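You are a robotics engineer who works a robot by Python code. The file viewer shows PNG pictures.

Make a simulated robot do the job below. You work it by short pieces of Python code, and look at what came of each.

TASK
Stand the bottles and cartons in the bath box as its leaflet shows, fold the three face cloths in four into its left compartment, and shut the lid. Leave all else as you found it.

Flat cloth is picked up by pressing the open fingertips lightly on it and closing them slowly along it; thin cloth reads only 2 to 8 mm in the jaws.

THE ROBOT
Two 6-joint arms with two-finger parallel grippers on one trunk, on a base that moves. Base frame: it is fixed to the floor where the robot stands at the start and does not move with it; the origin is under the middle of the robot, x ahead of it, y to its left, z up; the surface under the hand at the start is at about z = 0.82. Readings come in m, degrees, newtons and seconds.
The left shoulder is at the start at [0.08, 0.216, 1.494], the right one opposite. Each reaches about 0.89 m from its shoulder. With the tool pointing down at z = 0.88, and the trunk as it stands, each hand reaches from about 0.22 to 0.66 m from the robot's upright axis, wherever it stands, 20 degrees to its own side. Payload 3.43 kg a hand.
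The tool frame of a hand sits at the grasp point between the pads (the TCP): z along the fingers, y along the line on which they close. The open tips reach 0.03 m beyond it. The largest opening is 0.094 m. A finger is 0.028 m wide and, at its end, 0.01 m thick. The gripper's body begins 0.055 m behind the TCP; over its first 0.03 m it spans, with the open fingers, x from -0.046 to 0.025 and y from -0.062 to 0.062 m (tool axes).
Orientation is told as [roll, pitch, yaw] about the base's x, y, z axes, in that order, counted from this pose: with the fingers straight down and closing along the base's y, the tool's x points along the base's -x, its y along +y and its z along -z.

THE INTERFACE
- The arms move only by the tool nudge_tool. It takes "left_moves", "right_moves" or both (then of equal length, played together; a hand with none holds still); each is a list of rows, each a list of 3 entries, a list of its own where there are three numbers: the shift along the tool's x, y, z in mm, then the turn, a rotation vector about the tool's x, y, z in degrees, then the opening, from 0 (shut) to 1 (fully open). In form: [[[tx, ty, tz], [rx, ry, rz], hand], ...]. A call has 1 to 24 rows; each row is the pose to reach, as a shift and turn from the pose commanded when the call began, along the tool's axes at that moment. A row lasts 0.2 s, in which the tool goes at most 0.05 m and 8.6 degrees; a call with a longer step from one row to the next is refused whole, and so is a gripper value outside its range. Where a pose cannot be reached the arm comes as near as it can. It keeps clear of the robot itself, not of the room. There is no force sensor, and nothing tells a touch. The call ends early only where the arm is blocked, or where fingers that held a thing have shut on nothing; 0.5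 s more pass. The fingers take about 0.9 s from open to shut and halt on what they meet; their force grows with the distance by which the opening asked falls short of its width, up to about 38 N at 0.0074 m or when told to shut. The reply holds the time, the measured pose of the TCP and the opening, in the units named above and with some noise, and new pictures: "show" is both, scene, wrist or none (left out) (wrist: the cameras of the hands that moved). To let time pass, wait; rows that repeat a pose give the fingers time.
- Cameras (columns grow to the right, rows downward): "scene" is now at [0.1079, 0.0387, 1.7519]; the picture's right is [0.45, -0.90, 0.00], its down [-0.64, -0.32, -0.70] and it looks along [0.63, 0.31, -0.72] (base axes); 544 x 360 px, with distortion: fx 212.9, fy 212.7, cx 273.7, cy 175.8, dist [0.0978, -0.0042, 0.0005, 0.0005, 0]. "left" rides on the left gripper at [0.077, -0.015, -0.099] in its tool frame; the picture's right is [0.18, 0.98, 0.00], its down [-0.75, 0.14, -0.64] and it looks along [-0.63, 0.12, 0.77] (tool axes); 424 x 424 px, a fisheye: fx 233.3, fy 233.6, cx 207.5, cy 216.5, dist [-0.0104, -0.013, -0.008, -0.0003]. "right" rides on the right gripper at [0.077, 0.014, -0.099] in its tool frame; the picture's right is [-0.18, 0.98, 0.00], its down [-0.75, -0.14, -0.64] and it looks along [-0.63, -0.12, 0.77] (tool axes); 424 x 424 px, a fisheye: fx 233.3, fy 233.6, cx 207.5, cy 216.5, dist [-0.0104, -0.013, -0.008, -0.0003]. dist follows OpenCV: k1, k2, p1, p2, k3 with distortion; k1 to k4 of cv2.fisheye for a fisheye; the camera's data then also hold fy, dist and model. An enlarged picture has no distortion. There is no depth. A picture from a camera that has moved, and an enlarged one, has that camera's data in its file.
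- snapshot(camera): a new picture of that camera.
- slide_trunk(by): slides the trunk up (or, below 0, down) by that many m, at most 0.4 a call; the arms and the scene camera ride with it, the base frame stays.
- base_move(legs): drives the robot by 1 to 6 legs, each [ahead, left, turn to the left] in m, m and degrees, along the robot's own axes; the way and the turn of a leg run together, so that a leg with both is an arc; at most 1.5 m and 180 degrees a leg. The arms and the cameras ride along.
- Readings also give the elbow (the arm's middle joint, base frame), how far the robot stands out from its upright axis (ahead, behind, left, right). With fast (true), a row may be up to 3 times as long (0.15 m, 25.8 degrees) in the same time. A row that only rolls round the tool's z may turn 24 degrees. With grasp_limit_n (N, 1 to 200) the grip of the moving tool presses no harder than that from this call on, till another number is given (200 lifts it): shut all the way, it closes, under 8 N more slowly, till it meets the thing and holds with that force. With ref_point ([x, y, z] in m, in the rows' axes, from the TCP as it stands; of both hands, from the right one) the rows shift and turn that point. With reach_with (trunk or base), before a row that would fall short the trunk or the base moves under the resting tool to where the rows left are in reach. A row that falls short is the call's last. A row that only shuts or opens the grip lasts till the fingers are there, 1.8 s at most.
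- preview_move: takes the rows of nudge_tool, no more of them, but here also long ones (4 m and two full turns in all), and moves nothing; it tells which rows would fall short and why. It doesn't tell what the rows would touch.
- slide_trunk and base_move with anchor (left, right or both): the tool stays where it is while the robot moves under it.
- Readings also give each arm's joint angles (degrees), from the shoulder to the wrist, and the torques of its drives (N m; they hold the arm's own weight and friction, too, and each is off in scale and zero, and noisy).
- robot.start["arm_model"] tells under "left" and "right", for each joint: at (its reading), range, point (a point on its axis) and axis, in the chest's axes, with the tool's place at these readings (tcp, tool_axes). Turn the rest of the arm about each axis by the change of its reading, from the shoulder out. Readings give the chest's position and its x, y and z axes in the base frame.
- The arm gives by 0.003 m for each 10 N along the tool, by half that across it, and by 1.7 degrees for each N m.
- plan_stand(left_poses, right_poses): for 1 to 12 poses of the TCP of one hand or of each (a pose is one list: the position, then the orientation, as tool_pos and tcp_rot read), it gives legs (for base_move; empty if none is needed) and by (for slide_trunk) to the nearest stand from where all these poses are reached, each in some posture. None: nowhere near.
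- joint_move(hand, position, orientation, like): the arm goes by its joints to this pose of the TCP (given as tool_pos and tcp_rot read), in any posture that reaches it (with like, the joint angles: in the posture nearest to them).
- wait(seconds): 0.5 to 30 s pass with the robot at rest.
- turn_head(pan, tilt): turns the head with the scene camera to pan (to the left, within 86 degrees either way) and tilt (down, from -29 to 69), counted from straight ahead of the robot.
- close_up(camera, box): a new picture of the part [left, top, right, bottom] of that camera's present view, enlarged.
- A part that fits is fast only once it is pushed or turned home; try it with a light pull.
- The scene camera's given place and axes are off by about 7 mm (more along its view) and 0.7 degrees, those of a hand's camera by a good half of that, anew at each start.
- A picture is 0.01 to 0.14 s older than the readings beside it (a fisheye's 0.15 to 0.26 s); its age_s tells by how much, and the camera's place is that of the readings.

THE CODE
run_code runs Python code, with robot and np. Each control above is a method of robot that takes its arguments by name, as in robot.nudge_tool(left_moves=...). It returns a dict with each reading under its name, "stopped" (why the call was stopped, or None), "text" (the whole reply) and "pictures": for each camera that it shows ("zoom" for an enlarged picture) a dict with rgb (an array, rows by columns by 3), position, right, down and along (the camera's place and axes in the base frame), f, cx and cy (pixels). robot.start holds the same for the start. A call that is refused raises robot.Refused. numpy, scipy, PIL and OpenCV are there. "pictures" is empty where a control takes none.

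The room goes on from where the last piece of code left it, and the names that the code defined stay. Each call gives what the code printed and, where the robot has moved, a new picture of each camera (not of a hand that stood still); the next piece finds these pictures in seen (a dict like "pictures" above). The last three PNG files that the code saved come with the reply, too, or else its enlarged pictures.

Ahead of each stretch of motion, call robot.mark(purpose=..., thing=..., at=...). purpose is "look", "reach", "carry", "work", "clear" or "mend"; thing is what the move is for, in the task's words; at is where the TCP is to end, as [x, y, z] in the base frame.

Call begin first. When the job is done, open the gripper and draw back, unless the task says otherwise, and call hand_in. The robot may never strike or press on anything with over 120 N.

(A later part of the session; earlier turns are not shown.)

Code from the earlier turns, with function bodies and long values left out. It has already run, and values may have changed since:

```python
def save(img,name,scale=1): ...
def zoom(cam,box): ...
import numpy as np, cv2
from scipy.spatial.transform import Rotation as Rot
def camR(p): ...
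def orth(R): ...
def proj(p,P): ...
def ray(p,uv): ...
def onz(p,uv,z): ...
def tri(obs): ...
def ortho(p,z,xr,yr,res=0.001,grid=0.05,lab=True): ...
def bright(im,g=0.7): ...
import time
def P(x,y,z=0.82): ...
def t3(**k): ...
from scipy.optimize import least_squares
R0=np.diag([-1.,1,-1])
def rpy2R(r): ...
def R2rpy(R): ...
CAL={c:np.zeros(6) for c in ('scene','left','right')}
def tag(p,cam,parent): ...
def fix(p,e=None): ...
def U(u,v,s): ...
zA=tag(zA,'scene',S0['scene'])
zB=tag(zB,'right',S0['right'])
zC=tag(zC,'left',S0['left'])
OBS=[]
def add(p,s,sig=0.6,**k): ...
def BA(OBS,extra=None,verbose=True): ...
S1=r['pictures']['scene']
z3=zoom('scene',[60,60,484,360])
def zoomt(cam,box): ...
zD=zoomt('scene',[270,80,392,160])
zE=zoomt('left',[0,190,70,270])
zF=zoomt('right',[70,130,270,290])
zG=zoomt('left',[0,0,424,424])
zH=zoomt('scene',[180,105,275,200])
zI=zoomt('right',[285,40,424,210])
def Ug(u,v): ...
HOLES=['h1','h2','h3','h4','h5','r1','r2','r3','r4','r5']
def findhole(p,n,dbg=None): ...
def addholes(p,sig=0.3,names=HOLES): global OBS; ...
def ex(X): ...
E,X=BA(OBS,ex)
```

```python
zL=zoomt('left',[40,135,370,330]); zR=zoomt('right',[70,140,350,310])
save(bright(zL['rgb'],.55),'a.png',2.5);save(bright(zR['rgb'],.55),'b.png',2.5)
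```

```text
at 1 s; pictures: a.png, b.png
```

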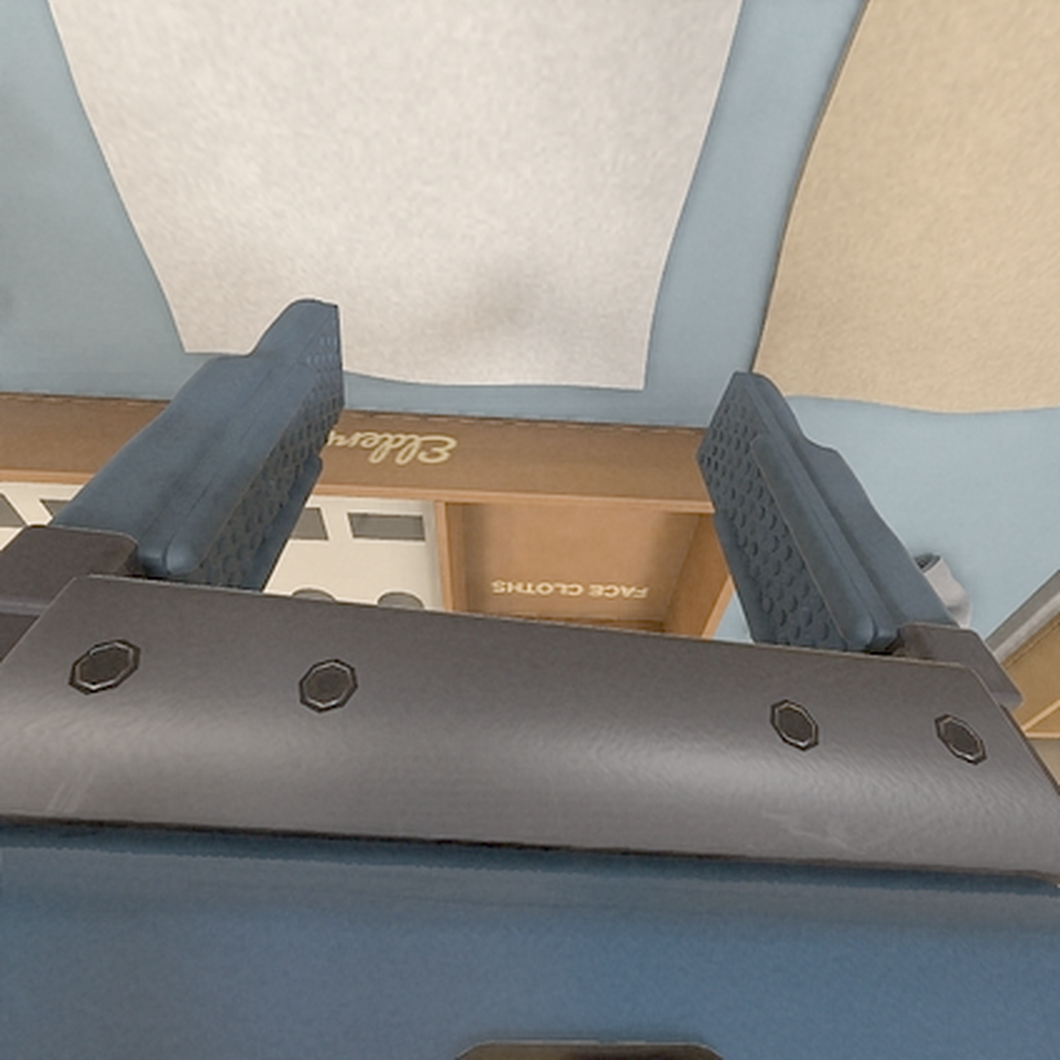

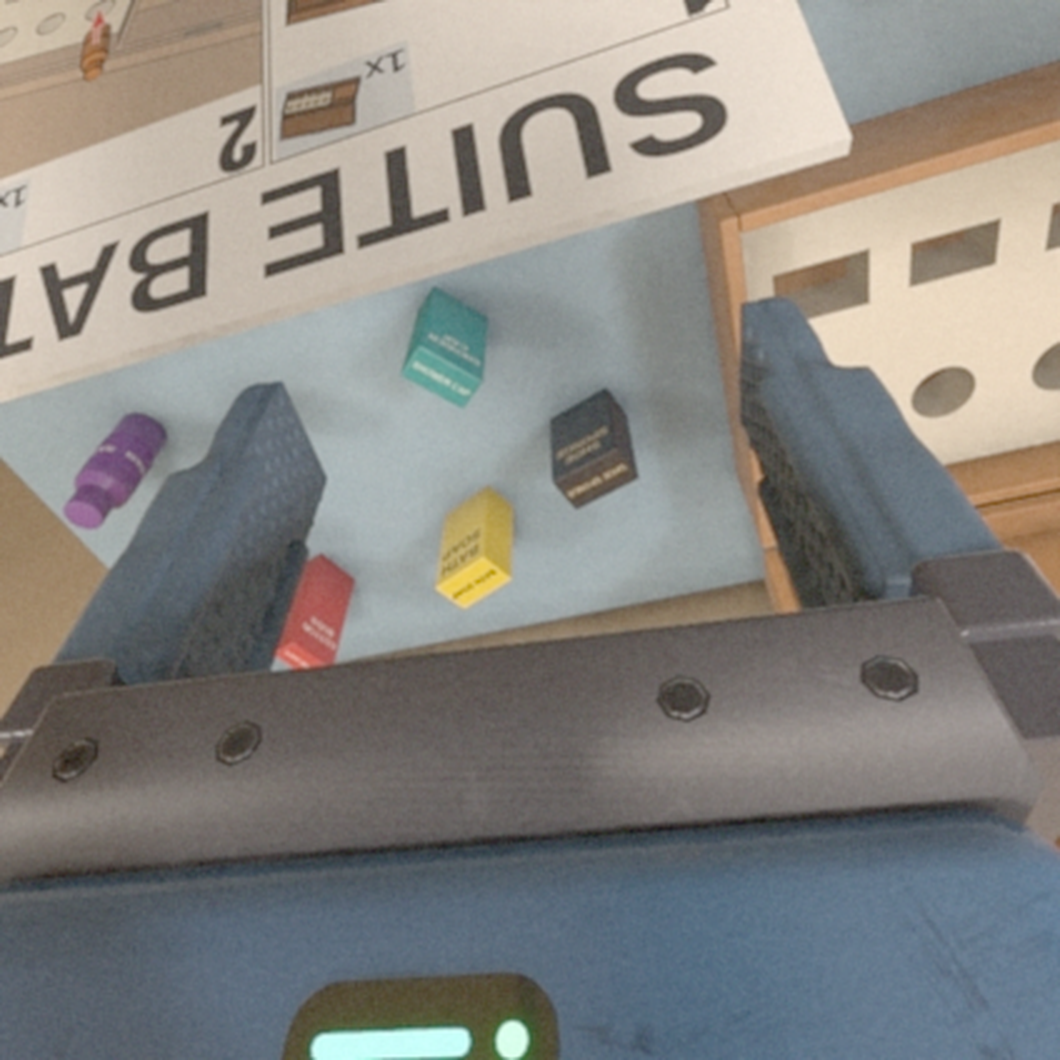

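```python
AM=robot.start['arm_model']; CH=np.array(robot.start['chest position']); CHA=np.array(robot.start['chest axes']).T
def totool(p,h):
    Rt=rpy2R(robot.start[h+'_tcp_rot']); Rt=orth(CHA@np.array(AM[h]['tool_axes']).T); t=np.array(robot.start[h+'_tool_pos'])
    q=dict(p); q['position']=Rt.T@(p['position']-t)
    for k in('right','down','along'): q[k]=Rt.T@p[k]
    q['PR']=Rt.T@p['PR']; return q
tL=totool(zL,'left'); tR=totool(zR,'right'); print(tL['position'],tR['position'],tL['along'],tR['along'])
add(tL,2.5,0.5,s1=(104,667),s2=(328,685),s3=(795,725),s4=(960,739),tAn=(338,305),tAf=(344,404),tBn=(734,372),tBf=(696,455))
add(tR,2.5,0.5,s1=(75,759),s2=(238,742),s3=(683,698),s4=(889,678),tAn=(283,382),tAf=(326,481),tBn=(742,303),tBf=(739,405))
OBS=[o for o in OBS if o[0] not in('bFRt',)]
def ex(X):
    hs=[X[n][2] for n in X if n in HOLES]; t=X['bFRb'][2]; M=np.array([1,-1,1])
    r=[(h-np.mean(hs))/0.0002 for h in hs]+[(X[n][2]-t-0.003)/0.0015 for n in('wFR','wFL','bgFL')]+[(X[n][2]-t)/0.0007 for n in('blkb','rdb')]+[(t-0.82)/0.008]
    for a,b in(('s1','s4'),('s2','s3'),('tAn','tBn'),('tAf','tBf')): r+=list((X[a]-M*X[b])/0.0002)
    r+=[(X['tAn'][2]-0.03)/0.001,(X['tAf'][2]-0.03)/0.001,(X['tAn'][0]+X['tAf'][0])/0.001,(X['tBn'][1]-0.047)/0.0006,(X['tBf'][1]-0.047)/0.0006]
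    return r
src=open('lib2.py').read()
import inspect
def BA(OBS,extra=None,verbose=True,show=None):
    names=sorted({o[0] for o in OBS if sum(q[0]==o[0] for q in OBS)>1}); cams=['scene','left','right']
    X0=[X[n] if n in X else tri([(fix(o[1]),o[2]) for o in OBS if o[0]==n])[0] for n in names]
    ob=[o for o in OBS if o[0] in names]
    views={}
    for o in ob: views.setdefault(id(o[1]),[]).append(o)
    keyof=lambda p:(p['cam'],)+tuple(np.round(np.asarray(p['position'])/0.004).astype(int))
    keys=[]; kidx={}
    for i,v in views.items():
        p=v[0][1]
        for j,(c,pos,al) in enumerate(keys):
            if c==p['cam'] and np.linalg.norm(pos-p['position'])<0.001 and np.linalg.norm(al-p['along'])<0.005: kidx[i]=j; break
        else: keys.append((p['cam'],np.array(p['position']),np.array(p['along']))); kidx[i]=len(keys)-1
    SG=np.array([[.7,.7,.7,.12,.12,.12] if c=='scene' else ([.02,.02,.02,.01,.01,.01] if np.linalg.norm(pos)<0.2 else [.4,.4,.4,.05,.05,.05]) for c,pos,al in keys]); nk=len(keys); n0=18+6*nk
    def res(x):
        E=dict(zip(cams,x[:18].reshape(3,6))); D=x[18:n0].reshape(-1,6); XX=dict(zip(names,x[n0:].reshape(-1,3)/1000)); r=[]
        for i,v in views.items():
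            p=v[0][1]; uv=proj(fix(p,E[p['cam']]+D[kidx[i]]),np.array([XX[o[0]] for o in v]))
            r.append(((uv-np.array([o[2] for o in v]))/np.array([o[3] for o in v])[:,None]).ravel())
        r.append(E['scene']/[4,4,10,.45,.45,.45]); r.append(E['left']/[2.2,2.2,8,.3,.3,.3]); r.append(E['right']/[2.2,2.2,8,.3,.3,.3]); r.append((D/SG).ravel())
        if extra: r.append(np.array(extra(XX)))
        return np.concatenate(r)
    x0=np.concatenate([np.concatenate([CAL[c] for c in cams]),np.zeros(6*nk),np.ravel(X0)*1000])
    s=least_squares(res,x0,loss='soft_l1',f_scale=2,max_nfev=25,xtol=1e-6,ftol=1e-6)
    cov=np.linalg.inv(s.jac.T@s.jac); sd=np.sqrt(np.diag(cov))
    E=dict(zip(cams,s.x[:18].reshape(3,6))); XX=dict(zip(names,s.x[n0:].reshape(-1,3)/1000)); D=s.x[18:n0].reshape(-1,6)
    if verbose:
        print('rms',np.sqrt(np.mean(s.fun**2)))
        for i,c in enumerate(cams): print(c,E[c].round(2),sd[6*i:6*i+6].round(2))
        for i,n in enumerate(names):
            if show is None or n in show: print(n,XX[n],sd[n0+3*i:n0+3+3*i].round(1),[round(float(np.linalg.norm(proj(fix(o[1],E[o[1]['cam']]+D[kidx[id(o[1])]]),XX[n])-o[2])),1) for o in ob if o[0]==n])
    return E,XX
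t0=time.time(); E,X=BA(OBS,ex); CAL.update(E); print(time.time()-t0)
```

```text
[ 0.0777 -0.0149 -0.0989] [ 0.0775  0.0146 -0.099 ] [-0.6317  0.1182  0.7662] [-0.6314 -0.1181  0.7663]
rms 0.6530948920059386
scene [ 1.54 -1.28  3.41  0.16  0.3  -0.46] [2.2  2.42 2.3  0.17 0.15 0.13]
left [ 1.92 -1.4  15.6   0.08  0.13  0.37] [0.28 0.67 1.34 0.18 0.11 0.1 ]
right [ 2.52 -1.56 -2.77  0.08 -0.72 -0.07] [0.36 0.68 1.48 0.16 0.12 0.09]
bFRb [0.6144 0.0382 0.818 ] [1.5 0.9 2. ] [0.1, 0.4, 0.4]
bgFL [0.4907 0.7739 0.8209] [2.  3.6 2.4] [0.1, 0.1]
blkb [ 0.7279 -0.0178  0.818 ] [1.8 0.9 2.1] [0.7, 0.5, 0.3, 0.6]
blue [0.5245 0.1083 0.8977] [1.2 0.8 2.3] [1.5, 0.8, 0.5, 0.5]
divB [0.7628 0.3839 0.8862] [2.3 1.7 2.7] [0.5, 0.1, 0.4]
h1 [0.7201 0.341  0.8538] [1.7 1.1 2.1] [0.1, 0.0, 0.1, 0.2]
h2 [0.7272 0.281  0.8538] [1.7 1.  2.1] [0.0, 0.1, 0.0, 0.1]
h3 [0.7343 0.2211 0.8538] [1.7 0.9 2.1] [0.0, 0.1, 0.1, 0.1]
h4 [0.7413 0.1613 0.8538] [1.7 0.8 2.1] [0.0, 0.1, 0.1, 0.1]
h5 [0.7483 0.1015 0.8538] [1.7 0.8 2.1] [0.1, 0.0]
latL [0.843  0.3463 1.0977] [2.4 1.8 2. ] [0.4, 0.4]
latR [0.8502 0.2877 1.0983] [2.4 1.6 2. ] [0.3, 0.4]
lfTL [0.5295 0.0159 1.0834] [1.2 0.8 2.4] [0.4, 1.3, 0.1, 0.5]
orange [ 0.8973 -0.3423  0.8948] [3.2 2.2 2.9] [0.1, 0.7]
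pk1 [0.4638 0.1226 0.8772] [1.1 0.9 2.3] [0.0, 0.0]
pk2 [0.4725 0.106  0.8748] [1.1 0.9 2.3] [0.0, 0.0]
pk3 [0.4361 0.0871 0.8774] [1.1 0.8 2.2] [0.0, 0.0]
pk4 [0.4276 0.1042 0.8783] [1.1 0.8 2.2] [0.4, 0.3]
purple [ 0.7049 -0.3084  0.8998] [2.1 1.9 2.5] [0.1, 0.1]
r1 [0.6403 0.3326 0.8538] [1.5 1.2 2.1] [0.2, 0.1]
r2 [0.6473 0.2718 0.8538] [1.5 0.9 2.1] [0.0, 0.2, 0.1, 0.1]
r3 [0.6544 0.2119 0.8538] [1.5 0.8 2.1] [0.0, 0.2, 0.1, 0.0]
r4 [0.6614 0.152  0.8538] [1.5 0.7 2.1] [0.0, 0.2, 0.1, 0.0]
r5 [0.6685 0.092  0.8538] [1.5 0.7 2.1] [0.1, 0.1]
rd4 [ 0.8185 -0.233   0.9114] [3.2 1.8 3.1] [0.6, 0.5]
rdb [ 0.8301 -0.2383  0.8181] [2.3 1.6 2.1] [0.3, 0.6, 0.6]
s1 [ 0.0235 -0.0388 -0.0628] [0.8 0.6 1.1] [0.1, 0.2]
s2 [ 0.0235 -0.0213 -0.0628] [0.9 0.3 1.1] [0.1, 0.1]
s3 [ 0.0235  0.0213 -0.0628] [0.9 0.3 1.1] [0.0, 0.1]
s4 [ 0.0235  0.0388 -0.0628] [0.8 0.6 1.1] [0.2, 0.2]
tAf [-0.013  -0.047   0.0293] [0.6 0.5 0.9] [0.3, 1.4]
tAn [ 0.0128 -0.0472  0.0301] [0.6 0.5 0.9] [0.3, 0.3]
tBf [-0.0128  0.047   0.0294] [0.6 0.5 0.9] [0.3, 3.7]
tBn [0.0128 0.0473 0.0301] [0.6 0.5 0.9] [0.1, 0.4]
wFL [0.5363 0.4678 0.8208] [1.5 1.3 2.2] [0.5, 0.5, 0.1, 0.5]
wFR [0.5566 0.2183 0.8229] [1.3 0.7 1.9] [0.6, 0.2, 0.4, 0.1, 0.5]
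2.4683356285095215
at 1 s; pictures: none, as the robot has not moved
```

```python
ZT=0.818
def cub(x,z0=None):
    z0=ZT if z0 is None else z0
    cx,cy,a,L,W,H=x; u=np.array([np.cos(np.radians(a)),np.sin(np.radians(a)),0]); v=np.array([-u[1],u[0],0])
    return np.array([np.array([cx,cy,z0+h])+i*L/2*u+j*W/2*v for h in(H,0) for i,j in((1,1),(1,-1),(-1,-1),(-1,1))])
def fitcub(obs,x0,LW=None):
    x=np.array(x0,float)
    for it in range(3):
        def res(x):
            C=cub(x); r=[]
            for p,top,bot in obs:
                uv=proj(fix(p),C)
                for pts,sl in((top,uv[:4]),(bot,uv[4:])):
                    for q in pts: d=sl-q; r+=list(d[np.argmin((d**2).sum(1))])
            if LW: r+=[(x[3]-LW[0])/0.0005,(x[4]-LW[1])/0.0005]
            return r
        s=least_squares(res,x,x_scale=[.001,.001,1,.001,.001,.001]); x=s.x
    return x,np.sqrt(np.mean(s.fun**2))
def Us(l,s=2.5): return [U(u,v,s) for u,v in l]
def initc(p,top,H):
    T=np.array([onz(fix(p),q,ZT+H) for q in top]); e1=T[1]-T[0]; e2=T[2]-T[1]
    if np.linalg.norm(e1)<np.linalg.norm(e2): e1,e2=e2,e1
    return [*T.mean(0)[:2],np.degrees(np.arctan2(e1[1],e1[0])),np.linalg.norm(e1),np.linalg.norm(e2),H]
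CT={}
for n,p,top,bot,H in [('teal',zF,[(585,392),(611,353),(704,402),(677,442)],[(633,262),(714,309)],.06),
   ('black',zF,[(807,552),(900,503),(935,545),(843,592)],[(887,412),(803,459)],.06),
   ('yellow',zF,[(636,710),(707,663),(748,692),(678,739)],[(713,557),(750,587)],.065),
   ('red',zD,[(545,254),(584,239),(623,293),(584,309)],[(552,431),(513,379),(588,414)],.09),
   ('pink',zI,[(337,463),(286,508),(254,378),(308,323)],[(205,430),(237,530)],.058)]:
    CT[n],e=fitcub([(p,Us(top),Us(bot))],initc(p,Us(top),H)); print(n,CT[n],e)
# bottles: base from scene
for n,p,topuv,nearbase in [('orange',zD,(806,201),(760,348)),('green',zD,(697,391),(654,534)),('blue',zH,(864,547),(884,649))]:
    q=fix(p); b=onz(q,U(*nearbase,2.5),ZT); d=b-q['position']; d[2]=0; d/=np.linalg.norm(d); b=b+0.014*d
    rr=ray(q,U(*topuv,2.5)); s=np.linalg.norm((b-q['position'])[:2])/np.linalg.norm(rr[:2]); print(n,b,q['position']+s*rr)
for n,uv in dict(white=(588,549),purple=(784,547)).items(): print(n,onz(fix(zD),U(*uv,2.5),0.898))
print('lfTR',onz(fix(zD),U(1287,543,2.5),1.0834),'table far right',onz(fix(zD),U(828,208,2.5),ZT))
q=fix(zH)
for n,uv in dict(FRt=(1023,395),BRt=(989,70),BLt=(10,148),divB=(352,137),divF=(338,443),FRin=(1005,386)).items(): print(n,onz(q,U(*uv,2.5),0.886))
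```

```text
teal [ 0.6654 -0.096  46.5601  0.0348  0.018   0.0687] 0.26751812385300067
black [  0.7477  -0.0306 114.7068   0.0408   0.0247   0.0622] 0.21673846412398884
yellow [  0.8122  -0.1145 122.7065   0.0424   0.0244   0.0675] 0.17993401575648668
red [   0.8491   -0.2384 -152.8535    0.0338    0.0199    0.0808] 0.5278334659660661
pink [   0.4495    0.1062 -153.4922    0.041     0.0197    0.056 ] 0.29260220219396355
orange [ 0.8919 -0.3464  0.818 ] [ 0.8941 -0.3413  0.8969]
green [ 0.7841 -0.2856  0.818 ] [ 0.7859 -0.281   0.8982]
blue [0.522  0.1091 0.818 ] [0.5224 0.1078 0.8997]
white [ 0.7035 -0.2275  0.898 ]
purple [ 0.7055 -0.3089  0.898 ]
lfTR [ 0.572  -0.4024  1.0834] table far right [ 0.9661 -0.384   0.818 ]
FRt [0.6127 0.0377 0.886 ]
BRt [0.8101 0.0603 0.886 ]
BLt [0.7532 0.5568 0.886 ]
divB [0.7625 0.3845 0.886 ]
divF [0.5823 0.3624 0.886 ]
FRin [0.6177 0.0465 0.886 ]
at 1 s; pictures: none, as the robot has not moved
```

```python
lib3=r'''
def _rot(ax,a): return Rot.from_rotvec(np.asarray(ax)*a).as_matrix()
def rodr(k,a):
    K=np.array([[0,-k[2],k[1]],[k[2],0,-k[0]],[-k[1],k[0],0]]); return np.eye(3)+np.sin(a)*K+(1-np.cos(a))*K@K
def fk(h,q,ch=None):
    m=AM[h]; R=np.eye(3); t=np.zeros(3); pts=[]; axs=[]
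    for i in range(7):
        p=np.array(m['point'][i]); a=np.array(m['axis'][i]); pts.append(R@p+t); axs.append(R@a)
        if i==2: continue
        Ri=rodr(a/np.linalg.norm(a),np.radians(q[i]-m['at'][i])); t=R@(p-Ri@p)+t; R=R@Ri
    T=R@np.array(m['tcp'])+t; RT=R@orth(np.array(m['tool_axes']).T); pts=np.array(pts); axs=np.array(axs)
    if ch is not None:
        cp,cr=ch; return cr@T+cp,cr@RT,pts@cr.T+cp,axs@cr.T
    return T,RT,pts,axs
def chest(x,y,th,z): return (np.array([x,y,z]),_rot([0,0,1],np.radians(th)))
JI=[0,1,3,4,5,6]
def ik(h,T,R,ch,q0=None,it=60):
    q=np.array(AM[h]['at'] if q0 is None else q0,float); rg=np.array(AM[h]['range'])
    for k in range(it):
        t,r,pts,axs=fk(h,q,ch); e=np.concatenate([T-t,0.3*Rot.from_matrix(R@r.T).as_rotvec()])
        if np.linalg.norm(e)<1e-4: break
        J=np.array([np.concatenate([np.cross(axs[i],t-pts[i]),0.3*axs[i]]) for i in JI]).T
        d=np.degrees(J.T@np.linalg.solve(J@J.T+1e-4*np.eye(6),e)); d*=min(1,20/np.abs(d).max())
        q[JI]+=d; q=np.clip(q,rg[:,0],rg[:,1])
    return q,np.linalg.norm(e)
def tool(yaw,tilt=0,tdir=0):
    # fingers lean by tilt degrees toward the azimuth tdir
    d=np.radians(tdir); ax=np.array([np.sin(d),-np.cos(d),0])
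    return _rot(ax,np.radians(tilt))@_rot([0,0,1],np.radians(yaw))@R0
def spheres(h,q,ch):
    T,R,pts,axs=fk(h,q,ch); S=[]
    w=pts[5]; fa=(w-pts[4]); fa/=np.linalg.norm(fa)
    for s in np.linspace(0,0.22,12): S.append([*(w-fa*s),0.042])
    for s in np.linspace(0.22,0.29,4): S.append([*(w-fa*s),0.05])
    for s in np.linspace(0,1,10): S.append([*(pts[3]*(1-s)+pts[1]*s),0.055+0.01*s])
    for z in(-0.18,-0.16,-0.14): S.append([*(T+R@[0,0,z]),0.042])
    for z in(-0.115,-0.09,-0.07):
        for y in(-0.042,-0.02,0,0.02,0.042):
            for x in(-0.026,0.005): S.append([*(T+R@[x,y,z]),0.022])
    sy=-0.015 if h=='left' else 0.015
    S.append([*(T+R@[0.085,sy,-0.108]),0.026]); S.append([*(T+R@[0.06,sy/2,-0.135]),0.014])
    for z in(-0.04,-0.02,0,0.018):
        for y in(-0.05,0.05): S.append([*(T+R@[0,y,z]),0.014])
    return np.array(S)
def drect(S,o,a,b):
    d=S[:,:3]-o; u=np.clip(d@a/(a@a),0,1); v=np.clip(d@b/(b@b),0,1)
    return (np.linalg.norm(d-u[:,None]*a-v[:,None]*b,axis=1)-S[:,3]).min()
LF=(np.array([0.531,0.016,1.084]),np.array([0.0425,-0.418,0]),np.array([-0.145,-0.015,-0.265]))
LID=(np.array([0.810,0.060,0.886]),np.array([-0.058,0.497,0]),np.array([0.050,0.006,0.20]))
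WALL=(np.array([1.03,-0.9,0.5]),np.array([-0.23,2.0,0]),np.array([0,0,1.5]))
def clear(h,q,ch):
    S=spheres(h,q,ch); return drect(S,*LF),drect(S,*LID),drect(S,*WALL)
'''
open('lib3.py','w').write(lib3); exec(lib3)
ch0=chest(0,0,0,1.4935)
print(fk('right',AM['right']['at'],ch0)[0],clear('right',AM['right']['at'],ch0))
for pos in ([0.80,-0.2,0.92],[0.85,-0.2,0.92],[0.89,-0.2,0.92],[0.93,-0.2,0.92],[0.98,-0.2,1.2],[0.893,-0.343,0.91]):
    r=robot.plan_stand(right_poses=[pos+[0,0,0]]); print(pos,r['text'].replace('\n',' '))
r=robot.plan_stand(right_poses=[[0.893,-0.343,0.91,0,-25,0],[0.72,0.341,0.92,0,-25,45]]); print(r['text'])
print(R2rpy(tool(0,25,0)))
```

```text
[ 0.5752 -0.0404  1.09  ] (np.float64(0.019852799577400056), np.float64(0.2549552984786992), np.float64(0.3012036500708408))
[0.8, -0.2, 0.92] legs: [[0.15, 0.0, 0.0], [0.0, 0.0, 30.0]] by: -0.1
[0.85, -0.2, 0.92] legs: [[0.15, -0.075, 0.0], [0.0, 0.0, 60.0]] by: -0.1
[0.89, -0.2, 0.92] legs: [[0.15, 0.0, 0.0], [0.0, 0.0, 30.0]] by: -0.2
[0.93, -0.2, 0.92] legs: [[0.15, -0.15, 0.0], [0.0, 0.0, 60.0]] by: -0.2
[0.98, -0.2, 1.2] legs: [[0.15, -0.15, 0.0], [0.0, 0.0, 90.0]] by: 0.0
[0.893, -0.343, 0.91] legs: [[0.15, -0.15, 0.0], [0.0, 0.0, 60.0]] by: -0.2
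legs: [[0.15, 0.0, 0.0], [0.0, 0.0, 30.0]]
by: -0.3
[  0. -25.   0.]
at 1 s; pictures: scene
```

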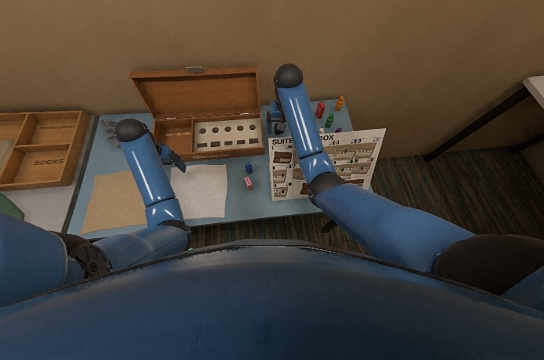

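```python
lib4=r'''
GE={}
for h in('left','right'):
    q=np.zeros(7); T,R,pts,axs=fk(h,q)
    u=pts[3]-pts[1]; f=pts[5]-pts[3]
    GE[h]=dict(S=pts[1],L1=np.hypot(u[0],u[2]),L2=np.hypot(f[0],f[2]),o1=np.arctan2(u[0],-u[2]),o2=np.arctan2(f[0],-f[2]),s1=np.sign(axs[0][2]),R=R,a=(R.T@axs[4],R.T@axs[5],R.T@axs[6]),d=np.linalg.norm(T-pts[5]))
def aik(h,T,R,ch,flip=False):
    g=GE[h]; cp,cr=ch; T=cr.T@(T-cp); R=cr.T@R; w=T-g['d']*R[:,2]-g['S']
    az=np.arctan2(w[1],w[0]); rr=np.hypot(w[0],w[1]); D=np.hypot(rr,w[2]); L1,L2=g['L1'],g['L2']
    if D>L1+L2-1e-4 or D<0.1: return None
    phi=np.arctan2(rr,-w[2]); al=np.arccos((L1*L1+D*D-L2*L2)/(2*L1*D)); be=np.arccos((L2*L2+D*D-L1*L1)/(2*L2*D))
    q2=phi-al-g['o1']; q24=phi+be-g['o2']
    Rr=rodr([0,0,1],az)@rodr([0,-1,0],q24)@g['R']; M=Rr.T@R
    b=np.arccos(np.clip(M[2,2],-1,1)); a=np.arctan2(M[1,2],M[0,2]); c=np.arctan2(M[2,1],-M[2,0])
    s5,s6,s7=np.sign(g['a'][0][2]),np.sign(g['a'][1][1]),np.sign(g['a'][2][2])
    if (b*s6>0)!=flip: a,b,c=a+np.pi,-b,c+np.pi
    q=np.degrees([az*g['s1'],q2,0,q24-q2,a*s5,b*s6,c*s7]); q=(q+180)%360-180
    return q
def jmargin(h,q):
    rg=np.array(AM[h]['range']); return np.minimum(q-rg[:,0],rg[:,1]-q)[JI].min()
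'''
open('lib4.py','w').write(lib4); exec(lib4)
for h in GE: print(aik(h,np.array(robot.start[h+'_tool_pos']),rpy2R(robot.start[h+'_tcp_rot']),ch0),AM[h]['at'])
BT=dict(orange=(0.894,-0.342),green=(0.786,-0.282),blue=(0.5235,0.108),white=(0.7035,-0.2275),purple=(0.705,-0.3087))
def evalp(h,T,R,ch,lift=0.0):
    q=aik(h,T,R,ch)
    if q is None or jmargin(h,q)<3 or q[3]<24: return -1
    return min(clear(h,q,ch))
def best(h,T,b,Rs,zs=(1.505,1.45,1.40,1.35,1.30,1.25)):
    o=[]
    for z in zs:
        ch=chest(*b,z)
        for k,R in Rs.items(): o.append((evalp(h,np.array(T),R,ch),z,k))
    return max(o,key=lambda t:t[0])
for b in [(0.10,0.05,20),(0.12,0.05,30),(0.13,0,30),(0.12,0.05,10),(0.08,0.0,30),(0.10,-0.05,45),(0.13,0.1,6.7)]:
    ch=chest(*b,1.5); sh=ch[1]@GE['right']['S']+ch[0]; print('base',b,'shoulder',sh[:2])
    for n,xy,z in [(n,BT[n],0.905) for n in BT]+[(n,CT[n][:2],ZT+CT[n][5]+0.011) for n in CT]+[(n,X[n][:2],0.915) for n in('h1','h2','h5','r1','r3')]:
        az=np.degrees(np.arctan2(xy[1]-sh[1],xy[0]-sh[0]))
        yaw=(CT[n][2]+90)%180-90 if n in CT else (az if n[0]!='r' else 96.7)
        s=''
        for t in(-15,0,15,30):
            c,zz,_=best('right',[*xy,z],b,{t:tool(yaw,t,az)}); s+=' | %d: %5.3f @%.2f'%(t,c,zz) if c>-1 else ' | %d:      --    '%t
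        print('  %-7s'%n,s)
```

```text
40 | 15: 0.073 @1.45 | 30: 0.075 @1.50
  r3       | -15: 0.061 @1.45 | 0: 0.056 @1.50 | 15: 0.042 @1.50 | 30: 0.032 @1.50
base (0.12, 0.05, 30) shoulder [ 0.2968 -0.097 ]
  orange   | -15:      --     | 0: 0.006 @1.30 | 15: -0.001 @1.40 | 30: -0.006 @1.45
  green    | -15: 0.037 @1.45 | 0: 0.030 @1.50 | 15: -0.001 @1.50 | 30: -0.025 @1.50
  blue     | -15: 0.034 @1.50 | 0: 0.035 @1.50 | 15: 0.028 @1.50 | 30: 0.007 @1.50
  white    | -15: -0.001 @1.50 | 0: -0.010 @1.50 | 15: -0.020 @1.50 | 30: -0.037 @1.40
  purple   | -15: 0.017 @1.50 | 0: -0.003 @1.50 | 15: -0.018 @1.50 | 30: -0.036 @1.45
  teal     | -15: -0.016 @1.50 | 0: -0.021 @1.50 | 15: -0.025 @1.50 | 30: -0.035 @1.40
  black    | -15: 0.026 @1.50 | 0: -0.011 @1.50 | 15: -0.024 @1.50 | 30: -0.033 @1.50
  yellow   | -15: 0.028 @1.45 | 0: 0.030 @1.50 | 15: -0.009 @1.50 | 30: -0.027 @1.50
  red      | -15: 0.012 @1.35 | 0: 0.024 @1.45 | 15: 0.027 @1.50 | 30: -0.008 @1.50
  pink     | -15: 0.051 @1.50 | 0: 0.035 @1.50 | 15: 0.020 @1.30 | 30: 0.008 @1.50
  h1       | -15: -0.003 @1.25 | 0: 0.012 @1.25 | 15: 0.010 @1.25 | 30: 0.007 @1.35
  h2       | -15: -0.003 @1.35 | 0: 0.013 @1.35 | 15: 0.013 @1.45 | 30: 0.009 @1.50
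  h5       | -15: 0.003 @1.50 | 0: 0.011 @1.50 | 15: -0.006 @1.50 | 30: -0.024 @1.50
  r1       | -15: 0.076 @1.40 | 0: 0.074 @1.45 | 15: 0.073 @1.50 | 30: 0.067 @1.50
  r3       | -15: 0.060 @1.50 | 0: 0.034 @1.50 | 15: 0.033 @1.50 | 30: 0.027 @1.50
base (0.13, 0, 30) shoulder [ 0.3068 -0.147 ]
  orange   | -15:      --     | 0: 0.008 @1.35 | 15: 0.021 @1.45 | 30: 0.028 @1.50
  green    | -15: 0.002 @1.45 | 0: 0.012 @1.50 | 15: -0.008 @1.50 | 30: -0.030 @1.50
  blue     | -15: 0.027 @1.50 | 0: 0.026 @1.50 | 15: 0.015 @1.35 | 30: 0.004 @1.50
  white    | -15: -0.008 @1.50 | 0: -0.013 @1.50 | 15: -0.022 @1.50 | 30: -0.034 @1.50
  purple   | -15: 0.001 @1.50 | 0: -0.010 @1.50 | 15: -0.021 @1.50 | 30: -0.036 @1.40
  teal     | -15: -0.017 @1.50 | 0: -0.022 @1.50 | 15: -0.026 @1.50 | 30: -0.035 @1.40
  black    | -15: 0.027 @1.50 | 0: -0.011 @1.50 | 15: -0.024 @1.50 | 30: -0.035 @1.50
  yellow   | -15: 0.023 @1.45 | 0: 0.022 @1.50 | 15: -0.012 @1.50 | 30: -0.029 @1.50
  red      | -15: 0.011 @1.40 | 0: 0.043 @1.50 | 15: 0.012 @1.50 | 30: -0.012 @1.50
  pink     | -15: 0.052 @1.50 | 0: 0.035 @1.40 | 15: 0.017 @1.30 | 30: 0.001 @1.30
  h1       | -15:      --     | 0: 0.011 @1.25 | 15: 0.007 @1.35 | 30: 0.005 @1.40
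  h2       | -15: -0.003 @1.30 | 0: 0.012 @1.40 | 15: 0.010 @1.45 | 30: 0.007 @1.50
  h5       | -15: 0.000 @1.45 | 0: 0.018 @1.50 | 15: -0.001 @1.50 | 30: -0.023 @1.50
  r1       | -15: 0.076 @1.35 | 0: 0.074 @1.45 | 15: 0.073 @1.50 | 30: 0.053 @1.50
  r3       | -15: 0.076 @1.50 | 0: 0.028 @1.50 | 15: 0.019 @1.50 | 30: 0.009 @1.50
base (0.12, 0.05, 10) shoulder [ 0.2359 -0.1486]
  orange   | -15:      --     | 0:      --     | 15: 0.008 @1.35 | 30: -0.020 @1.40
  green    | -15: -0.025 @1.35 | 0: 0.010 @1.45 | 15: 0.017 @1.50 | 30: -0.018 @1.50
  blue     | -15: 0.037 @1.50 | 0: 0.036 @1.50 | 15: 0.028 @1.50 | 30: 0.007 @1.50
  white    | -15: 0.028 @1.50 | 0: 0.000 @1.50 | 15: -0.018 @1.50 | 30: -0.032 @1.50
  purple   | -15: 0.056 @1.50 | 0: 0.006 @1.50 | 15: -0.015 @1.50 | 30: -0.034 @1.50
  teal     | -15: 0.002 @1.50 | 0: -0.015 @1.50 | 15: -0.025 @1.50 | 30: -0.035 @1.40
  black    | -15: -0.025 @1.40 | 0: 0.027 @1.50 | 15: -0.009 @1.50 | 30: -0.032 @1.50
  yellow   | -15: 0.015 @1.35 | 0: 0.033 @1.45 | 15: 0.026 @1.50 | 30: -0.012 @1.50
  red      | -15:      --     | 0: -0.023 @1.35 | 15: 0.012 @1.45 | 30: 0.022 @1.50
  pink     | -15: 0.050 @1.45 | 0: 0.035 @1.40 | 15: 0.021 @1.30 | 30: 0.010 @1.25
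  h1       | -15:      --     | 0:      --     | 15: 0.010 @1.25 | 30: 0.007 @1.25
  h2       | -15:      --     | 0: 0.013 @1.25 | 15: 0.013 @1.35 | 30: 0.010 @1.40
  h5       | -15: -0.019 @1.35 | 0: 0.015 @1.45 | 15: 0.022 @1.50 | 30: -0.012 @1.50
  r1       | -15:      --     | 0: 0.074 @1.35 | 15: 0.073 @1.45 | 30: 0.075 @1.50
  r3       | -15: 0.040 @1.40 | 0: 0.073 @1.50 | 15: 0.044 @1.50 | 30: 0.030 @1.50
base (0.08, 0.0, 30) shoulder [ 0.2568 -0.147 ]
  orange   | -15:      --     | 0:      --     | 15: -0.032 @1.35 | 30: 0.015 @1.45
  green    | -15: 0.003 @1.40 | 0: 0.051 @1.50 | 15: 0.007 @1.50 | 30: -0.022 @1.50
  blue     | -15: 0.034 @1.50 | 0: 0.034 @1.50 | 15: 0.025 @1.35 | 30: 0.008 @1.50
  white    | -15: 0.014 @1.50 | 0: -0.004 @1.50 | 15: -0.020 @1.50 | 30: -0.033 @1.50
  purple   | -15: 0.030 @1.50 | 0: 0.001 @1.50 | 15: -0.017 @1.50 | 30: -0.035 @1.50
  teal     | -15: -0.006 @1.50 | 0: -0.018 @1.50 | 15: -0.025 @1.50 | 30: -0.035 @1.40
  black    | -15: 0.009 @1.45 | 0: 0.011 @1.50 | 15: -0.015 @1.50 | 30: -0.033 @1.50
  yellow   | -15: -0.018 @1.35 | 0: 0.005 @1.45 | 15: 0.010 @1.50 | 30: -0.019 @1.50
  red      | -15: 0.011 @1.30 | 0: 0.002 @1.40 | 15: 0.055 @1.50 | 30: 0.008 @1.50
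  pink     | -15: 0.051 @1.50 | 0: 0.035 @1.50 | 15: 0.020 @1.30 | 30: 0.008 @1.50
  h1       | -15:      --     | 0:      --     | 15: 0.009 @1.25 | 30: 0.006 @1.30
  h2       | -15:      --     | 0: 0.013 @1.30 | 15: 0.012 @1.40 | 30: 0.009 @1.50
  h5       | -15: 0.001 @1.40 | 0: 0.019 @1.50 | 15: 0.012 @1.50 | 30: -0.016 @1.50
  r1       | -15:      --     | 0: 0.074 @1.40 | 15: 0.073 @1.45 | 30: 0.075 @1.50
  r3       | -15: 0.069 @1.45 | 0: 0.055 @1.50 | 15: 0.036 @1.50 | 30: 0.024 @1.50
base (0.1, -0.05, 45) shoulder [ 0.3088 -0.1462]
  orange   | -15:      --     | 0: 0.008 @1.35 | 15: 0.019 @1.45 | 30: 0.028 @1.50
  green    | -15: 0.000 @1.45 | 0: 0.011 @1.50 | 15: -0.008 @1.50 | 30: -0.030 @1.50
  blue     | -15: 0.027 @1.50 | 0: 0.026 @1.50 | 15: 0.014 @1.50 | 30: 0.004 @1.50
  white    | -15: -0.008 @1.50 | 0: -0.013 @1.50 | 15: -0.022 @1.50 | 30: -0.034 @1.50
  purple   | -15: -0.000 @1.50 | 0: -0.010 @1.50 | 15: -0.021 @1.50 | 30: -0.037 @1.40
  teal     | -15: -0.018 @1.50 | 0: -0.022 @1.50 | 15: -0.026 @1.50 | 30: -0.035 @1.40
  black    | -15: 0.025 @1.50 | 0: -0.012 @1.50 | 15: -0.024 @1.50 | 30: -0.035 @1.50
  yellow   | -15: 0.020 @1.45 | 0: 0.021 @1.50 | 15: -0.013 @1.50 | 30: -0.029 @1.50
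  red      | -15: 0.011 @1.40 | 0: 0.043 @1.50 | 15: 0.011 @1.50 | 30: -0.012 @1.50
  pink     | -15: 0.052 @1.50 | 0: 0.035 @1.50 | 15: 0.017 @1.50 | 30: 0.001 @1.50
  h1       | -15:      --     | 0: 0.010 @1.35 | 15: 0.007 @1.45 | 30: 0.005 @1.50
  h2       | -15: -0.003 @1.30 | 0: 0.012 @1.40 | 15: 0.010 @1.50 | 30: 0.007 @1.50
  h5       | -15: 0.000 @1.45 | 0: 0.017 @1.50 | 15: -0.002 @1.50 | 30: -0.023 @1.50
  r1       | -15: 0.076 @1.35 | 0: 0.074 @1.45 | 15: 0.073 @1.50 | 30: 0.052 @1.50
  r3       | -15: 0.076 @1.50 | 0: 0.027 @1.50 | 15: 0.018 @1.50 | 30: 0.008 @1.50
base (0.13, 0.1, 6.7) shoulder [ 0.2343 -0.1049]
  orange   | -15:      --     | 0:      --     | 15: -0.018 @1.30 | 30: 0.006 @1.40
  green    | -15: 0.007 @1.35 | 0: 0.027 @1.45 | 15: 0.026 @1.50 | 30: -0.014 @1.50
  blue     | -15: 0.040 @1.50 | 0: 0.041 @1.50 | 15: 0.025 @1.50 | 30: 0.006 @1.50
  white    | -15: 0.039 @1.50 | 0: 0.003 @1.50 | 15: -0.016 @1.50 | 30: -0.036 @1.50
  purple   | -15: 0.007 @1.45 | 0: 0.014 @1.50 | 15: -0.012 @1.50 | 30: -0.036 @1.40
  teal     | -15: 0.001 @1.50 | 0: -0.015 @1.50 | 15: -0.025 @1.50 | 30: -0.035 @1.40
  black    | -15: 0.030 @1.45 | 0: 0.021 @1.50 | 15: -0.011 @1.50 | 30: -0.032 @1.50
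  yellow   | -15: -0.027 @1.30 | 0: 0.035 @1.45 | 15: 0.027 @1.50 | 30: -0.012 @1.50
  red      | -15:      --     | 0: -0.005 @1.35 | 15: 0.025 @1.45 | 30: 0.030 @1.50
  pink     | -15: 0.049 @1.45 | 0: 0.035 @1.40 | 15: 0.023 @1.30 | 30: 0.015 @1.30
  h1       | -15:      --     | 0: 0.013 @1.25 | 15: 0.012 @1.25 | 30: 0.009 @1.25
  h2       | -15:      --     | 0: 0.014 @1.25 | 15: 0.015 @1.30 | 30: 0.012 @1.35
  h5       | -15: 0.003 @1.40 | 0: 0.022 @1.50 | 15: 0.013 @1.50 | 30: -0.015 @1.50
  r1       | -15: 0.076 @1.30 | 0: 0.074 @1.35 | 15: 0.073 @1.40 | 30: 0.075 @1.45
  r3       | -15: 0.065 @1.45 | 0: 0.063 @1.50 | 15: 0.051 @1.50 | 30: 0.042 @1.50
at 1 s; pictures: none, as the robot has not moved
```

```python
LID=(np.array([0.810,0.060,0.886]),np.array([-0.058,0.497,0]),np.array([0.070,0.008,0.19]))
PLACE=dict(orange='h1',green='h2',blue='h3',white='h4',purple='h5',pink='r1',yellow='r2',teal='r3',red='r4',black='r5')
def chs(sx,sy,z,th=25):
    c=chest(0,0,th,z); s=c[1]@GE['right']['S']; return (np.array([sx-s[0],sy-s[1],z]),c[1])
ZS=(1.505,1.46,1.42,1.38,1.34,1.30,1.26)
def bz(T,R,sx,sy):
    o=(-1,0)
    for z in ZS:
        c=evalp('right',T,R,chs(sx,sy,z))
        if c>o[0]: o=(c,z)
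        elif o[0]>-1: break
    return o
def grips(n,sx,sy):
    G=[]
    if n in BT:
        xy=BT[n]; az=np.degrees(np.arctan2(xy[1]-sy,xy[0]-sx)); h=X[PLACE[n]]; az2=np.degrees(np.arctan2(h[1]-sy,h[0]-sx))
        for t in(-20,-10,0,10,20,30):
            G.append((t,np.array([*xy,0.903]),tool(az if t>0 else 0,t,az if t>0 else 0),[(np.array([*h[:2],0.912]),tool(a,t,a)) for a in(6.7,az2*.6)]))
    else:
        c=CT[n]; h=X[PLACE[n]]; a=(c[2]+90)%180-90
        for t in(-25,-12,0,12,25):
            G.append((t,np.array([*c[:2],ZT+c[5]+0.012]),tool(a,t,a),[(np.array([*h[:2],ZT+c[5]+0.02]),tool(b,t,b)) for b in(96.7,-83.3)]))
    return G
t0=time.time(); SX=(0.32,0.28,0.24,0.20); SY=(0.2,0.15,0.1,0.05,0,-0.05,-0.1,-0.15)
MAP={}
for n in PLACE:
    print(n,'   sy:',SY)
    for sx in SX:
        s=''
        for sy in SY:
            o=[]
            for t,T,R,pl in grips(n,sx,sy):
                c,z=bz(T,R,sx,sy)
                if c>0:
                    c2,z2=max(bz(a,b,sx,sy) for a,b in pl); o.append((min(c,c2)-abs(t)*0.0002,min(c,c2),t,z,z2))
            b=max(o) if o else None; MAP[n,sx,sy]=b
            s+=' %3d/%3d '%(b[1]*1000,b[2]) if b and b[1]>0 else '    .    '
        print('  %.2f'%sx,s)
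print(time.time()-t0)
```

```text
orange    sy: (0.2, 0.15, 0.1, 0.05, 0, -0.05, -0.1, -0.15)
  0.32     .        .        .      10/ 10   22/ 20   24/ 20   24/ 30   30/ 20 
  0.28     .        .        .        .       4/ 20    2/ 20   24/ 30   31/ 20 
  0.24     .        .        .        .        .        .        .       1/ 20 
  0.20     .        .        .        .        .        .        .        .    
green    sy: (0.2, 0.15, 0.1, 0.05, 0, -0.05, -0.1, -0.15)
  0.32    0/ 10   34/ 10   40/  0   40/  0   40/  0   30/  0   27/-10   27/-10 
  0.28     .      21/ 30   34/ 30   37/ 20   40/  0   23/ 10   40/  0   27/  0 
  0.24     .        .      19/ 30   23/ 20   39/ 10   21/ 20   40/ 10   27/ 10 
  0.20     .        .        .        .        .      10/ 10   35/ 10   22/ 20 
blue    sy: (0.2, 0.15, 0.1, 0.05, 0, -0.05, -0.1, -0.15)
  0.32   35/  0   35/  0   34/  0   34/  0   34/  0   34/  0   31/  0   25/  0 
  0.28   35/  0   35/  0   34/  0   34/  0   34/  0   34/  0   34/  0   30/  0 
  0.24   35/  0   35/  0   34/  0   34/  0   34/  0   34/  0   34/  0   27/ 10 
  0.20   35/  0   35/  0   34/  0   34/  0   34/  0   34/  0   34/  0   34/ 10 
white    sy: (0.2, 0.15, 0.1, 0.05, 0, -0.05, -0.1, -0.15)
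  0.32   37/ 10   38/  0   27/-10   12/-10   14/-20    5/-20     .        .    
  0.28   22/  0   25/ 10   34/  0   27/-10   16/-10   14/-20   14/-20    8/-20 
  0.24   11/ 10   14/  0   20/  0   34/  0   27/-10   27/-10   20/-10   13/-10 
  0.20     .       6/ 10   20/  0   24/  0   39/  0   24/  0   15/  0    9/  0 
purple    sy: (0.2, 0.15, 0.1, 0.05, 0, -0.05, -0.1, -0.15)
  0.32   25/ 10   24/-10   23/ 10   19/  0   12/-10   14/-20   13/-20    0/-20 
  0.28    6/ 20    4/ 10    6/ 10   15/ 10   14/  0   26/-10   13/-10   14/-20 
  0.24     .       4/ 10    4/  0    3/  0   11/  0   25/  0   26/-10   25/-10 
  0.20     .        .        .       7/  0    7/  0   18/-10   33/  0   19/  0 
pink    sy: (0.2, 0.15, 0.1, 0.05, 0, -0.05, -0.1, -0.15)
  0.32   53/-25   53/-25   53/-25   53/-25   53/-25   49/-25   43/-12   43/-12 
  0.28   53/-25   53/-25   53/-25   53/-25   53/-25   53/-25   46/-25   43/-12 
  0.24   53/-25   53/-25   53/-25   53/-25   53/-25   53/-25   53/-25   43/-12 
  0.20   53/-25   53/-25   53/-25   53/-25   53/-25   53/-25   53/-25   48/-25 
yellow    sy: (0.2, 0.15, 0.1, 0.05, 0, -0.05, -0.1, -0.15)
  0.32   40/ 25   45/-12   55/  0   37/  0   45/-12   45/-12   38/-12   34/-12 
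  0.28   25/  0   38/ 25   59/ 12   37/ 12   55/  0   52/  0   46/  0   46/  0 
  0.24   16/ 12   24/ 12    2/ 25   48/ 25   36/ 25   47/  0   39/  0   40/  0 
  0.20    3/ 25     .       7/ 12     .      18/ 12   27/ 25    8/ 12   15/ 12 
teal    sy: (0.2, 0.15, 0.1, 0.05, 0, -0.05, -0.1, -0.15)
  0.32   21/-25    2/-25     .        .        .        .        .        .    
  0.28   27/-25    7/-25     .        .        .        .        .        .    
  0.24   25/-12   25/-25   10/-25    5/-25    1/-25    0/-25    1/-25    7/-25 
  0.20   16/ 12   32/-12   16/-12   35/-25   27/-25   26/-25   30/-25    4/-12 
red    sy: (0.2, 0.15, 0.1, 0.05, 0, -0.05, -0.1, -0.15)
  0.32     .      21/ 12   19/  0   57/ 12   48/ 12   29/ 12   16/ 12   13/ 12 
  0.28     .        .      16/ 12   21/-12   25/ 25   54/ 25   32/ 12   31/ 12 
  0.24     .        .        .        .       3/  0    4/  0   26/  0   48/ 12 
  0.20     .        .        .        .        .       3/ 25     .      12/ 12 
black    sy: (0.2, 0.15, 0.1, 0.05, 0, -0.05, -0.1, -0.15)
  0.32   51/ 25   36/ 25   31/-25   12/-25    1/-25     .        .        .    
  0.28   51/ 25   47/-12   24/-12   52/-25   31/-25   21/-25   17/-25   18/-25 
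  0.24   52/ 12   47/  0   26/  0   50/-12   35/-12   24/-12   17/-12   18/ 12 
  0.20   42/ 12   47/ 25   45/ 12   34/ 12   32/ 12   35/ 12   32/ 12   31/-12 
3.4408724308013916
at 1 s; pictures: none, as the robot has not moved
```

```python
lib5=r'''
from scipy.spatial.transform import Slerp
ST={}
def upd(r):
    ST.update({k:v for k,v in r.items() if k not in('pictures','text')}); return r
def pose(h): return np.array(ST[h+'_tool_pos']),rpy2R(ST[h+'_tcp_rot'])
def chnow(): return np.array(ST['chest position']),orth(np.array(ST['chest axes']).T)
def brief(r=None):
    print('t',ST['t'],'stopped:',ST['stopped'],'| chest',ST['chest position'],'base',ST['robot x, y, heading'])
    for h in('left','right'): print(' ',h,ST[h+'_tool_pos'],ST[h+'_tcp_rot'],'w',ST[h+'_gripper_width'],'q',ST[h+'_joint angles'],'tq',ST[h+'_joint torques'])
    if r is not None and ST['stopped']: print(r['text'])
OPEN={'left':1.0,'right':1.0}; CMD={}
def dense(start,wps,rad=0.05,n=40):
    Ps=[start[0]]+[np.array(w[0],float) for w in wps]; Rs=[start[1]]; Os=[start[2]]
    for w in wps: Rs.append(w[1] if len(w)>1 and w[1] is not None else Rs[-1]); Os.append(w[2] if len(w)>2 and w[2] is not None else Os[-1])
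    K=len(wps); u=np.linspace(0,K,K*n+1); Ps=np.array(Ps)
    Pd=np.stack([np.interp(u,np.arange(K+1),Ps[:,i]) for i in range(3)],1); uu=u.copy()
    for k in range(1,K):
        la=np.linalg.norm(Ps[k]-Ps[k-1])+1e-9; lb=np.linalg.norm(Ps[k+1]-Ps[k])+1e-9
        rr=rad[k-1] if hasattr(rad,'__len__') else rad
        fa=min(.5,rr/la); fb=min(.5,rr/lb); m=(u>=k-fa)&(u<=k+fb)
        if m.sum()<3: continue
        t=np.where(u[m]<k,.5*(u[m]-(k-fa))/fa,.5+.5*(u[m]-k)/fb)[:,None]
        A=Ps[k]+(Ps[k-1]-Ps[k])*fa; B=Ps[k]+(Ps[k+1]-Ps[k])*fb
        Pd[m]=(1-t)**2*A+2*t*(1-t)*Ps[k]+t*t*B
    Rd=Slerp(np.arange(K+1),Rot.from_matrix(np.array(Rs)))(u); Od=np.interp(u,np.arange(K+1),Os)
    return u,Pd,Rd,Od
def cost(d,v,w):
    u,Pd,Rd,Od=d; dp=np.linalg.norm(np.diff(Pd,axis=0),axis=1); dr=np.degrees((Rd[:-1].inv()*Rd[1:]).magnitude())
    vv=np.asarray(v,float); vv=vv[np.minimum(u[:-1].astype(int),len(vv)-1)] if vv.ndim else vv
    return np.maximum.reduce([dp/vv,dr/w,np.abs(np.diff(Od))/0.2,np.full(len(dp),1e-5)])
def plan(W,v=0.04,w=7.5,rad=0.05,ramp=1.5,start=None):
    D={h:dense((start or {}).get(h) or (*pose(h),OPEN[h]),W[h],rad) for h in W}
    C={h:cost(D[h],v,w) for h in W}
    if len(W)==2 and len(W['left'])==len(W['right']):
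        c=np.maximum(C['left'],C['right']); C={h:c for h in W}
    tot=max(c.sum() for c in C.values()); N=max(2,int(np.ceil(tot+ramp))); ra=min(ramp,N/2)
    tt=np.linspace(0,N,400); vel=np.clip(np.minimum(tt,N-tt)/max(ra,1e-6),0,1); s=np.cumsum(vel); s=(s-s[0])/(s[-1]-s[0]); fr=np.interp(np.arange(1,N+1),tt,s)
    out={}
    for h in W:
        u,Pd,Rd,Od=D[h]; cs=np.concatenate([[0],np.cumsum(C[h])]); ui=np.interp(fr*cs[-1],cs,u)
        out[h]=list(zip(np.stack([np.interp(ui,u,Pd[:,i]) for i in range(3)],1),Slerp(u,Rd)(np.clip(ui,0,u[-1])).as_matrix(),np.interp(ui,u,Od)))
    return out
def check(pl,ch=None,verbose=True):
    ch=ch or chnow(); ok=True
    for h,rows in pl.items():
        cs=[];jm=[];el=[];Q=[]
        for T,R,o in rows:
            q=aik(h,T,R,ch)
            if q is None: cs.append((-1,-1,-1)); jm.append(-99); el.append(0); continue
            cs.append(clear(h,q,ch)); jm.append(jmargin(h,q)); el.append(q[3]); Q.append(q)
        cs=np.array(cs); dq=np.abs(np.diff(Q,axis=0)).max() if len(Q)>1 else 0
        if verbose: print(h,'rows',len(rows),'clear(leaf,lid,wall)',cs.min(0).round(3),'at',cs.argmin(0),'jmargin %.0f@%d'%(min(jm),np.argmin(jm)),'min elbow %.0f'%min(el),'max dq %.0f'%dq,'end q',None if q is None else q.round(0))
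        ok&=min(jm)>0
    return ok
def torows(h,rows,ref=None):
    T0,R0_=ref or pose(h)
    return [[[round(float(a),2) for a in R0_.T@(T-T0)*1000],[round(float(a),3) for a in np.degrees(Rot.from_matrix(R0_.T@R).as_rotvec())],float(np.clip(round(o,4),0,1))] for T,R,o in rows]
def run(pl,ref=None,**k):
    N=len(next(iter(pl.values()))); ref={h:(ref or {}).get(h) or pose(h) for h in pl}; nb=int(np.ceil(N/24)); per=int(np.ceil(N/nb))
    for i in range(0,N,per):
        r=upd(robot.nudge_tool(**{h+'_moves':torows(h,pl[h][i:i+per],ref[h]) for h in pl},**k))
        for h in pl: e=pl[h][i:i+per][-1]; OPEN[h]=float(e[2]); CMD[h]=(e[0].copy(),e[1].copy()); ref[h]=CMD[h]
        if r['stopped']: print('STOPPED',r['text']); break
    return r
def go(W,dry=False,usecmd=False,kw=None,**k):
    st={h:(*CMD[h],OPEN[h]) for h in W} if usecmd else None
    pl=plan(W,start=st,**k); ok=check(pl)
    if dry: return pl
    if not ok: raise RuntimeError('not reachable')
    return run(pl,ref={h:CMD[h] for h in W} if usecmd else None,**(kw or {}))
def grip(h,o,n=None,rows=1):
    kw={} if n is None else dict(grasp_limit_n=n); hs=[h] if isinstance(h,str) else h
    r=upd(robot.nudge_tool(**{a+'_moves':[[[0,0,0],[0,0,0],o]]*rows for a in hs},**kw))
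    for a in hs: OPEN[a]=o
    print('grip',[ST[a+'_gripper_width'] for a in hs],r['stopped']); return r
def basepose():
    cp,cr=chnow(); return cp[0],cp[1],np.degrees(np.arctan2(cr[1,0],cr[0,0]))
def drive(x,y,th,**k):
    bx,by,bt=basepose(); dt=np.radians(th-bt); d=rodr([0,0,1],-np.radians(bt)-dt/2)@[x-bx,y-by,0]; d=d/np.sinc(dt/2/np.pi)
    return upd(robot.base_move(legs=[[round(float(d[0]),4),round(float(d[1]),4),round(float(th-bt),2)]],**k))
def trunk(z,**k): return upd(robot.slide_trunk(by=round(float(z-ST['chest position'][2]),4),**k))
def mark(p,thing,at): robot.mark(purpose=p,thing=thing,at=[round(float(a),4) for a in at])
def boxfor(s,pts,pad=6):
    uv=proj(fix(s),np.asarray(pts)); H,W_=s['rgb'].shape[:2]; lo=uv.min(0)-pad; hi=uv.max(0)+pad
    return [int(np.clip(lo[0],0,W_-12)),int(np.clip(lo[1],0,H-12)),int(np.clip(hi[0],12,W_)),int(np.clip(hi[1],12,H))]
def snap(cam):
    s=robot.snapshot(camera=cam)['pictures'][cam]; return tag(s,cam,s)
def look(cam,c,r=0.03,pad=4):
    s=snap(cam); c=np.atleast_2d(np.asarray(c,float)); pts=np.concatenate([c+r*np.array(d) for d in([1,0,0],[-1,0,0],[0,1,0],[0,-1,0],[0,0,1],[0,0,-1])])
    return tag(robot.close_up(camera=cam,box=boxfor(s,pts,pad))['pictures']['zoom'],cam,s)
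'''
open('lib5.py','w').write(lib5); exec(lib5)
upd(r if 'chest position' in r else robot.start); upd(robot.start)
# check the ride of both arms
for f in np.linspace(0,1,6):
    ch=chest(0.15*f,0.07*f,15*f,1.4935); print([np.round(clear(h,AM[h]['at'],ch),3) for h in('left','right')])
print('foot',onz(fix(tag(z3,'scene',S1)),U(668,420,2),0.0))
mark('reach','orange bottle',[0.716,0.18,1.09])
r=drive(0.15,0.07,15); brief(r); print(r['text'])
```

```text
[array([0.315, 0.306, 0.369]), array([0.02 , 0.276, 0.301])]
[array([0.352, 0.296, 0.358]), array([0.058, 0.242, 0.267])]
[array([0.365, 0.287, 0.349]), array([0.094, 0.212, 0.235])]
[array([0.375, 0.276, 0.337]), array([0.082, 0.18 , 0.2  ])]
[array([0.385, 0.265, 0.325]), array([0.066, 0.149, 0.167])]
[array([0.393, 0.255, 0.315]), array([0.053, 0.118, 0.135])]
foot [ 0.3929 -0.394   0.    ]
t 3.7 stopped: None | chest [0.151, 0.0694, 1.4935] base [0.1498, 0.0686, 14.9]
  left [0.4931, 0.5659, 1.0003] [0.0, -0.1, 14.8] w 0.0941 q [25.1, 10.5, 0.0, 97.0, 0.1, -107.6, -25.1] tq [-0.32, 12.34, 0.3, 7.26, -0.03, 0.05, 0.02]
  right [0.7181, 0.1781, 1.0904] [-0.1, -0.2, 14.9] w 0.0941 q [-19.5, 31.2, 0.0, 82.2, -0.1, -113.3, 19.4] tq [0.14, 18.82, 0.36, 7.36, 0.13, 0.26, 0.02]
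t: 3.7
left_tool_pos: [0.4931, 0.5659, 1.0003]
left_tcp_rot: [0.0, -0.1, 14.8]
left_gripper_width: 0.0941
left_joint angles: [25.1, 10.5, 0.0, 97.0, 0.1, -107.6, -25.1]
left_joint torques: [-0.32, 12.34, 0.3, 7.26, -0.03, 0.05, 0.02]
left_elbow: [0.254, 0.365, 1.144]
right_tool_pos: [0.7181, 0.1781, 1.0904]
right_tcp_rot: [-0.1, -0.2, 14.9]
right_gripper_width: 0.0941
right_joint angles: [-19.5, 31.2, 0.0, 82.2, -0.1, -113.3, 19.4]
right_joint torques: [0.14, 18.82, 0.36, 7.36, 0.13, 0.26, 0.02]
right_elbow: [0.466, 0.006, 1.203]
trunk travel left (down, up): [-0.825, 0.015]
robot x, y, heading: [0.1498, 0.0686, 14.9]
stands out: [0.62, 0.36, 0.45, 0.36]
chest position: [0.151, 0.0694, 1.4935]
chest axes: [[0.9667, 0.2559, 0.0015], [-0.2559, 0.9667, 0.0005], [-0.0013, -0.0009, 1.0]]
head pan, tilt: [0.1, 66.0]
at 4 s; pictures: scene, right, left
```

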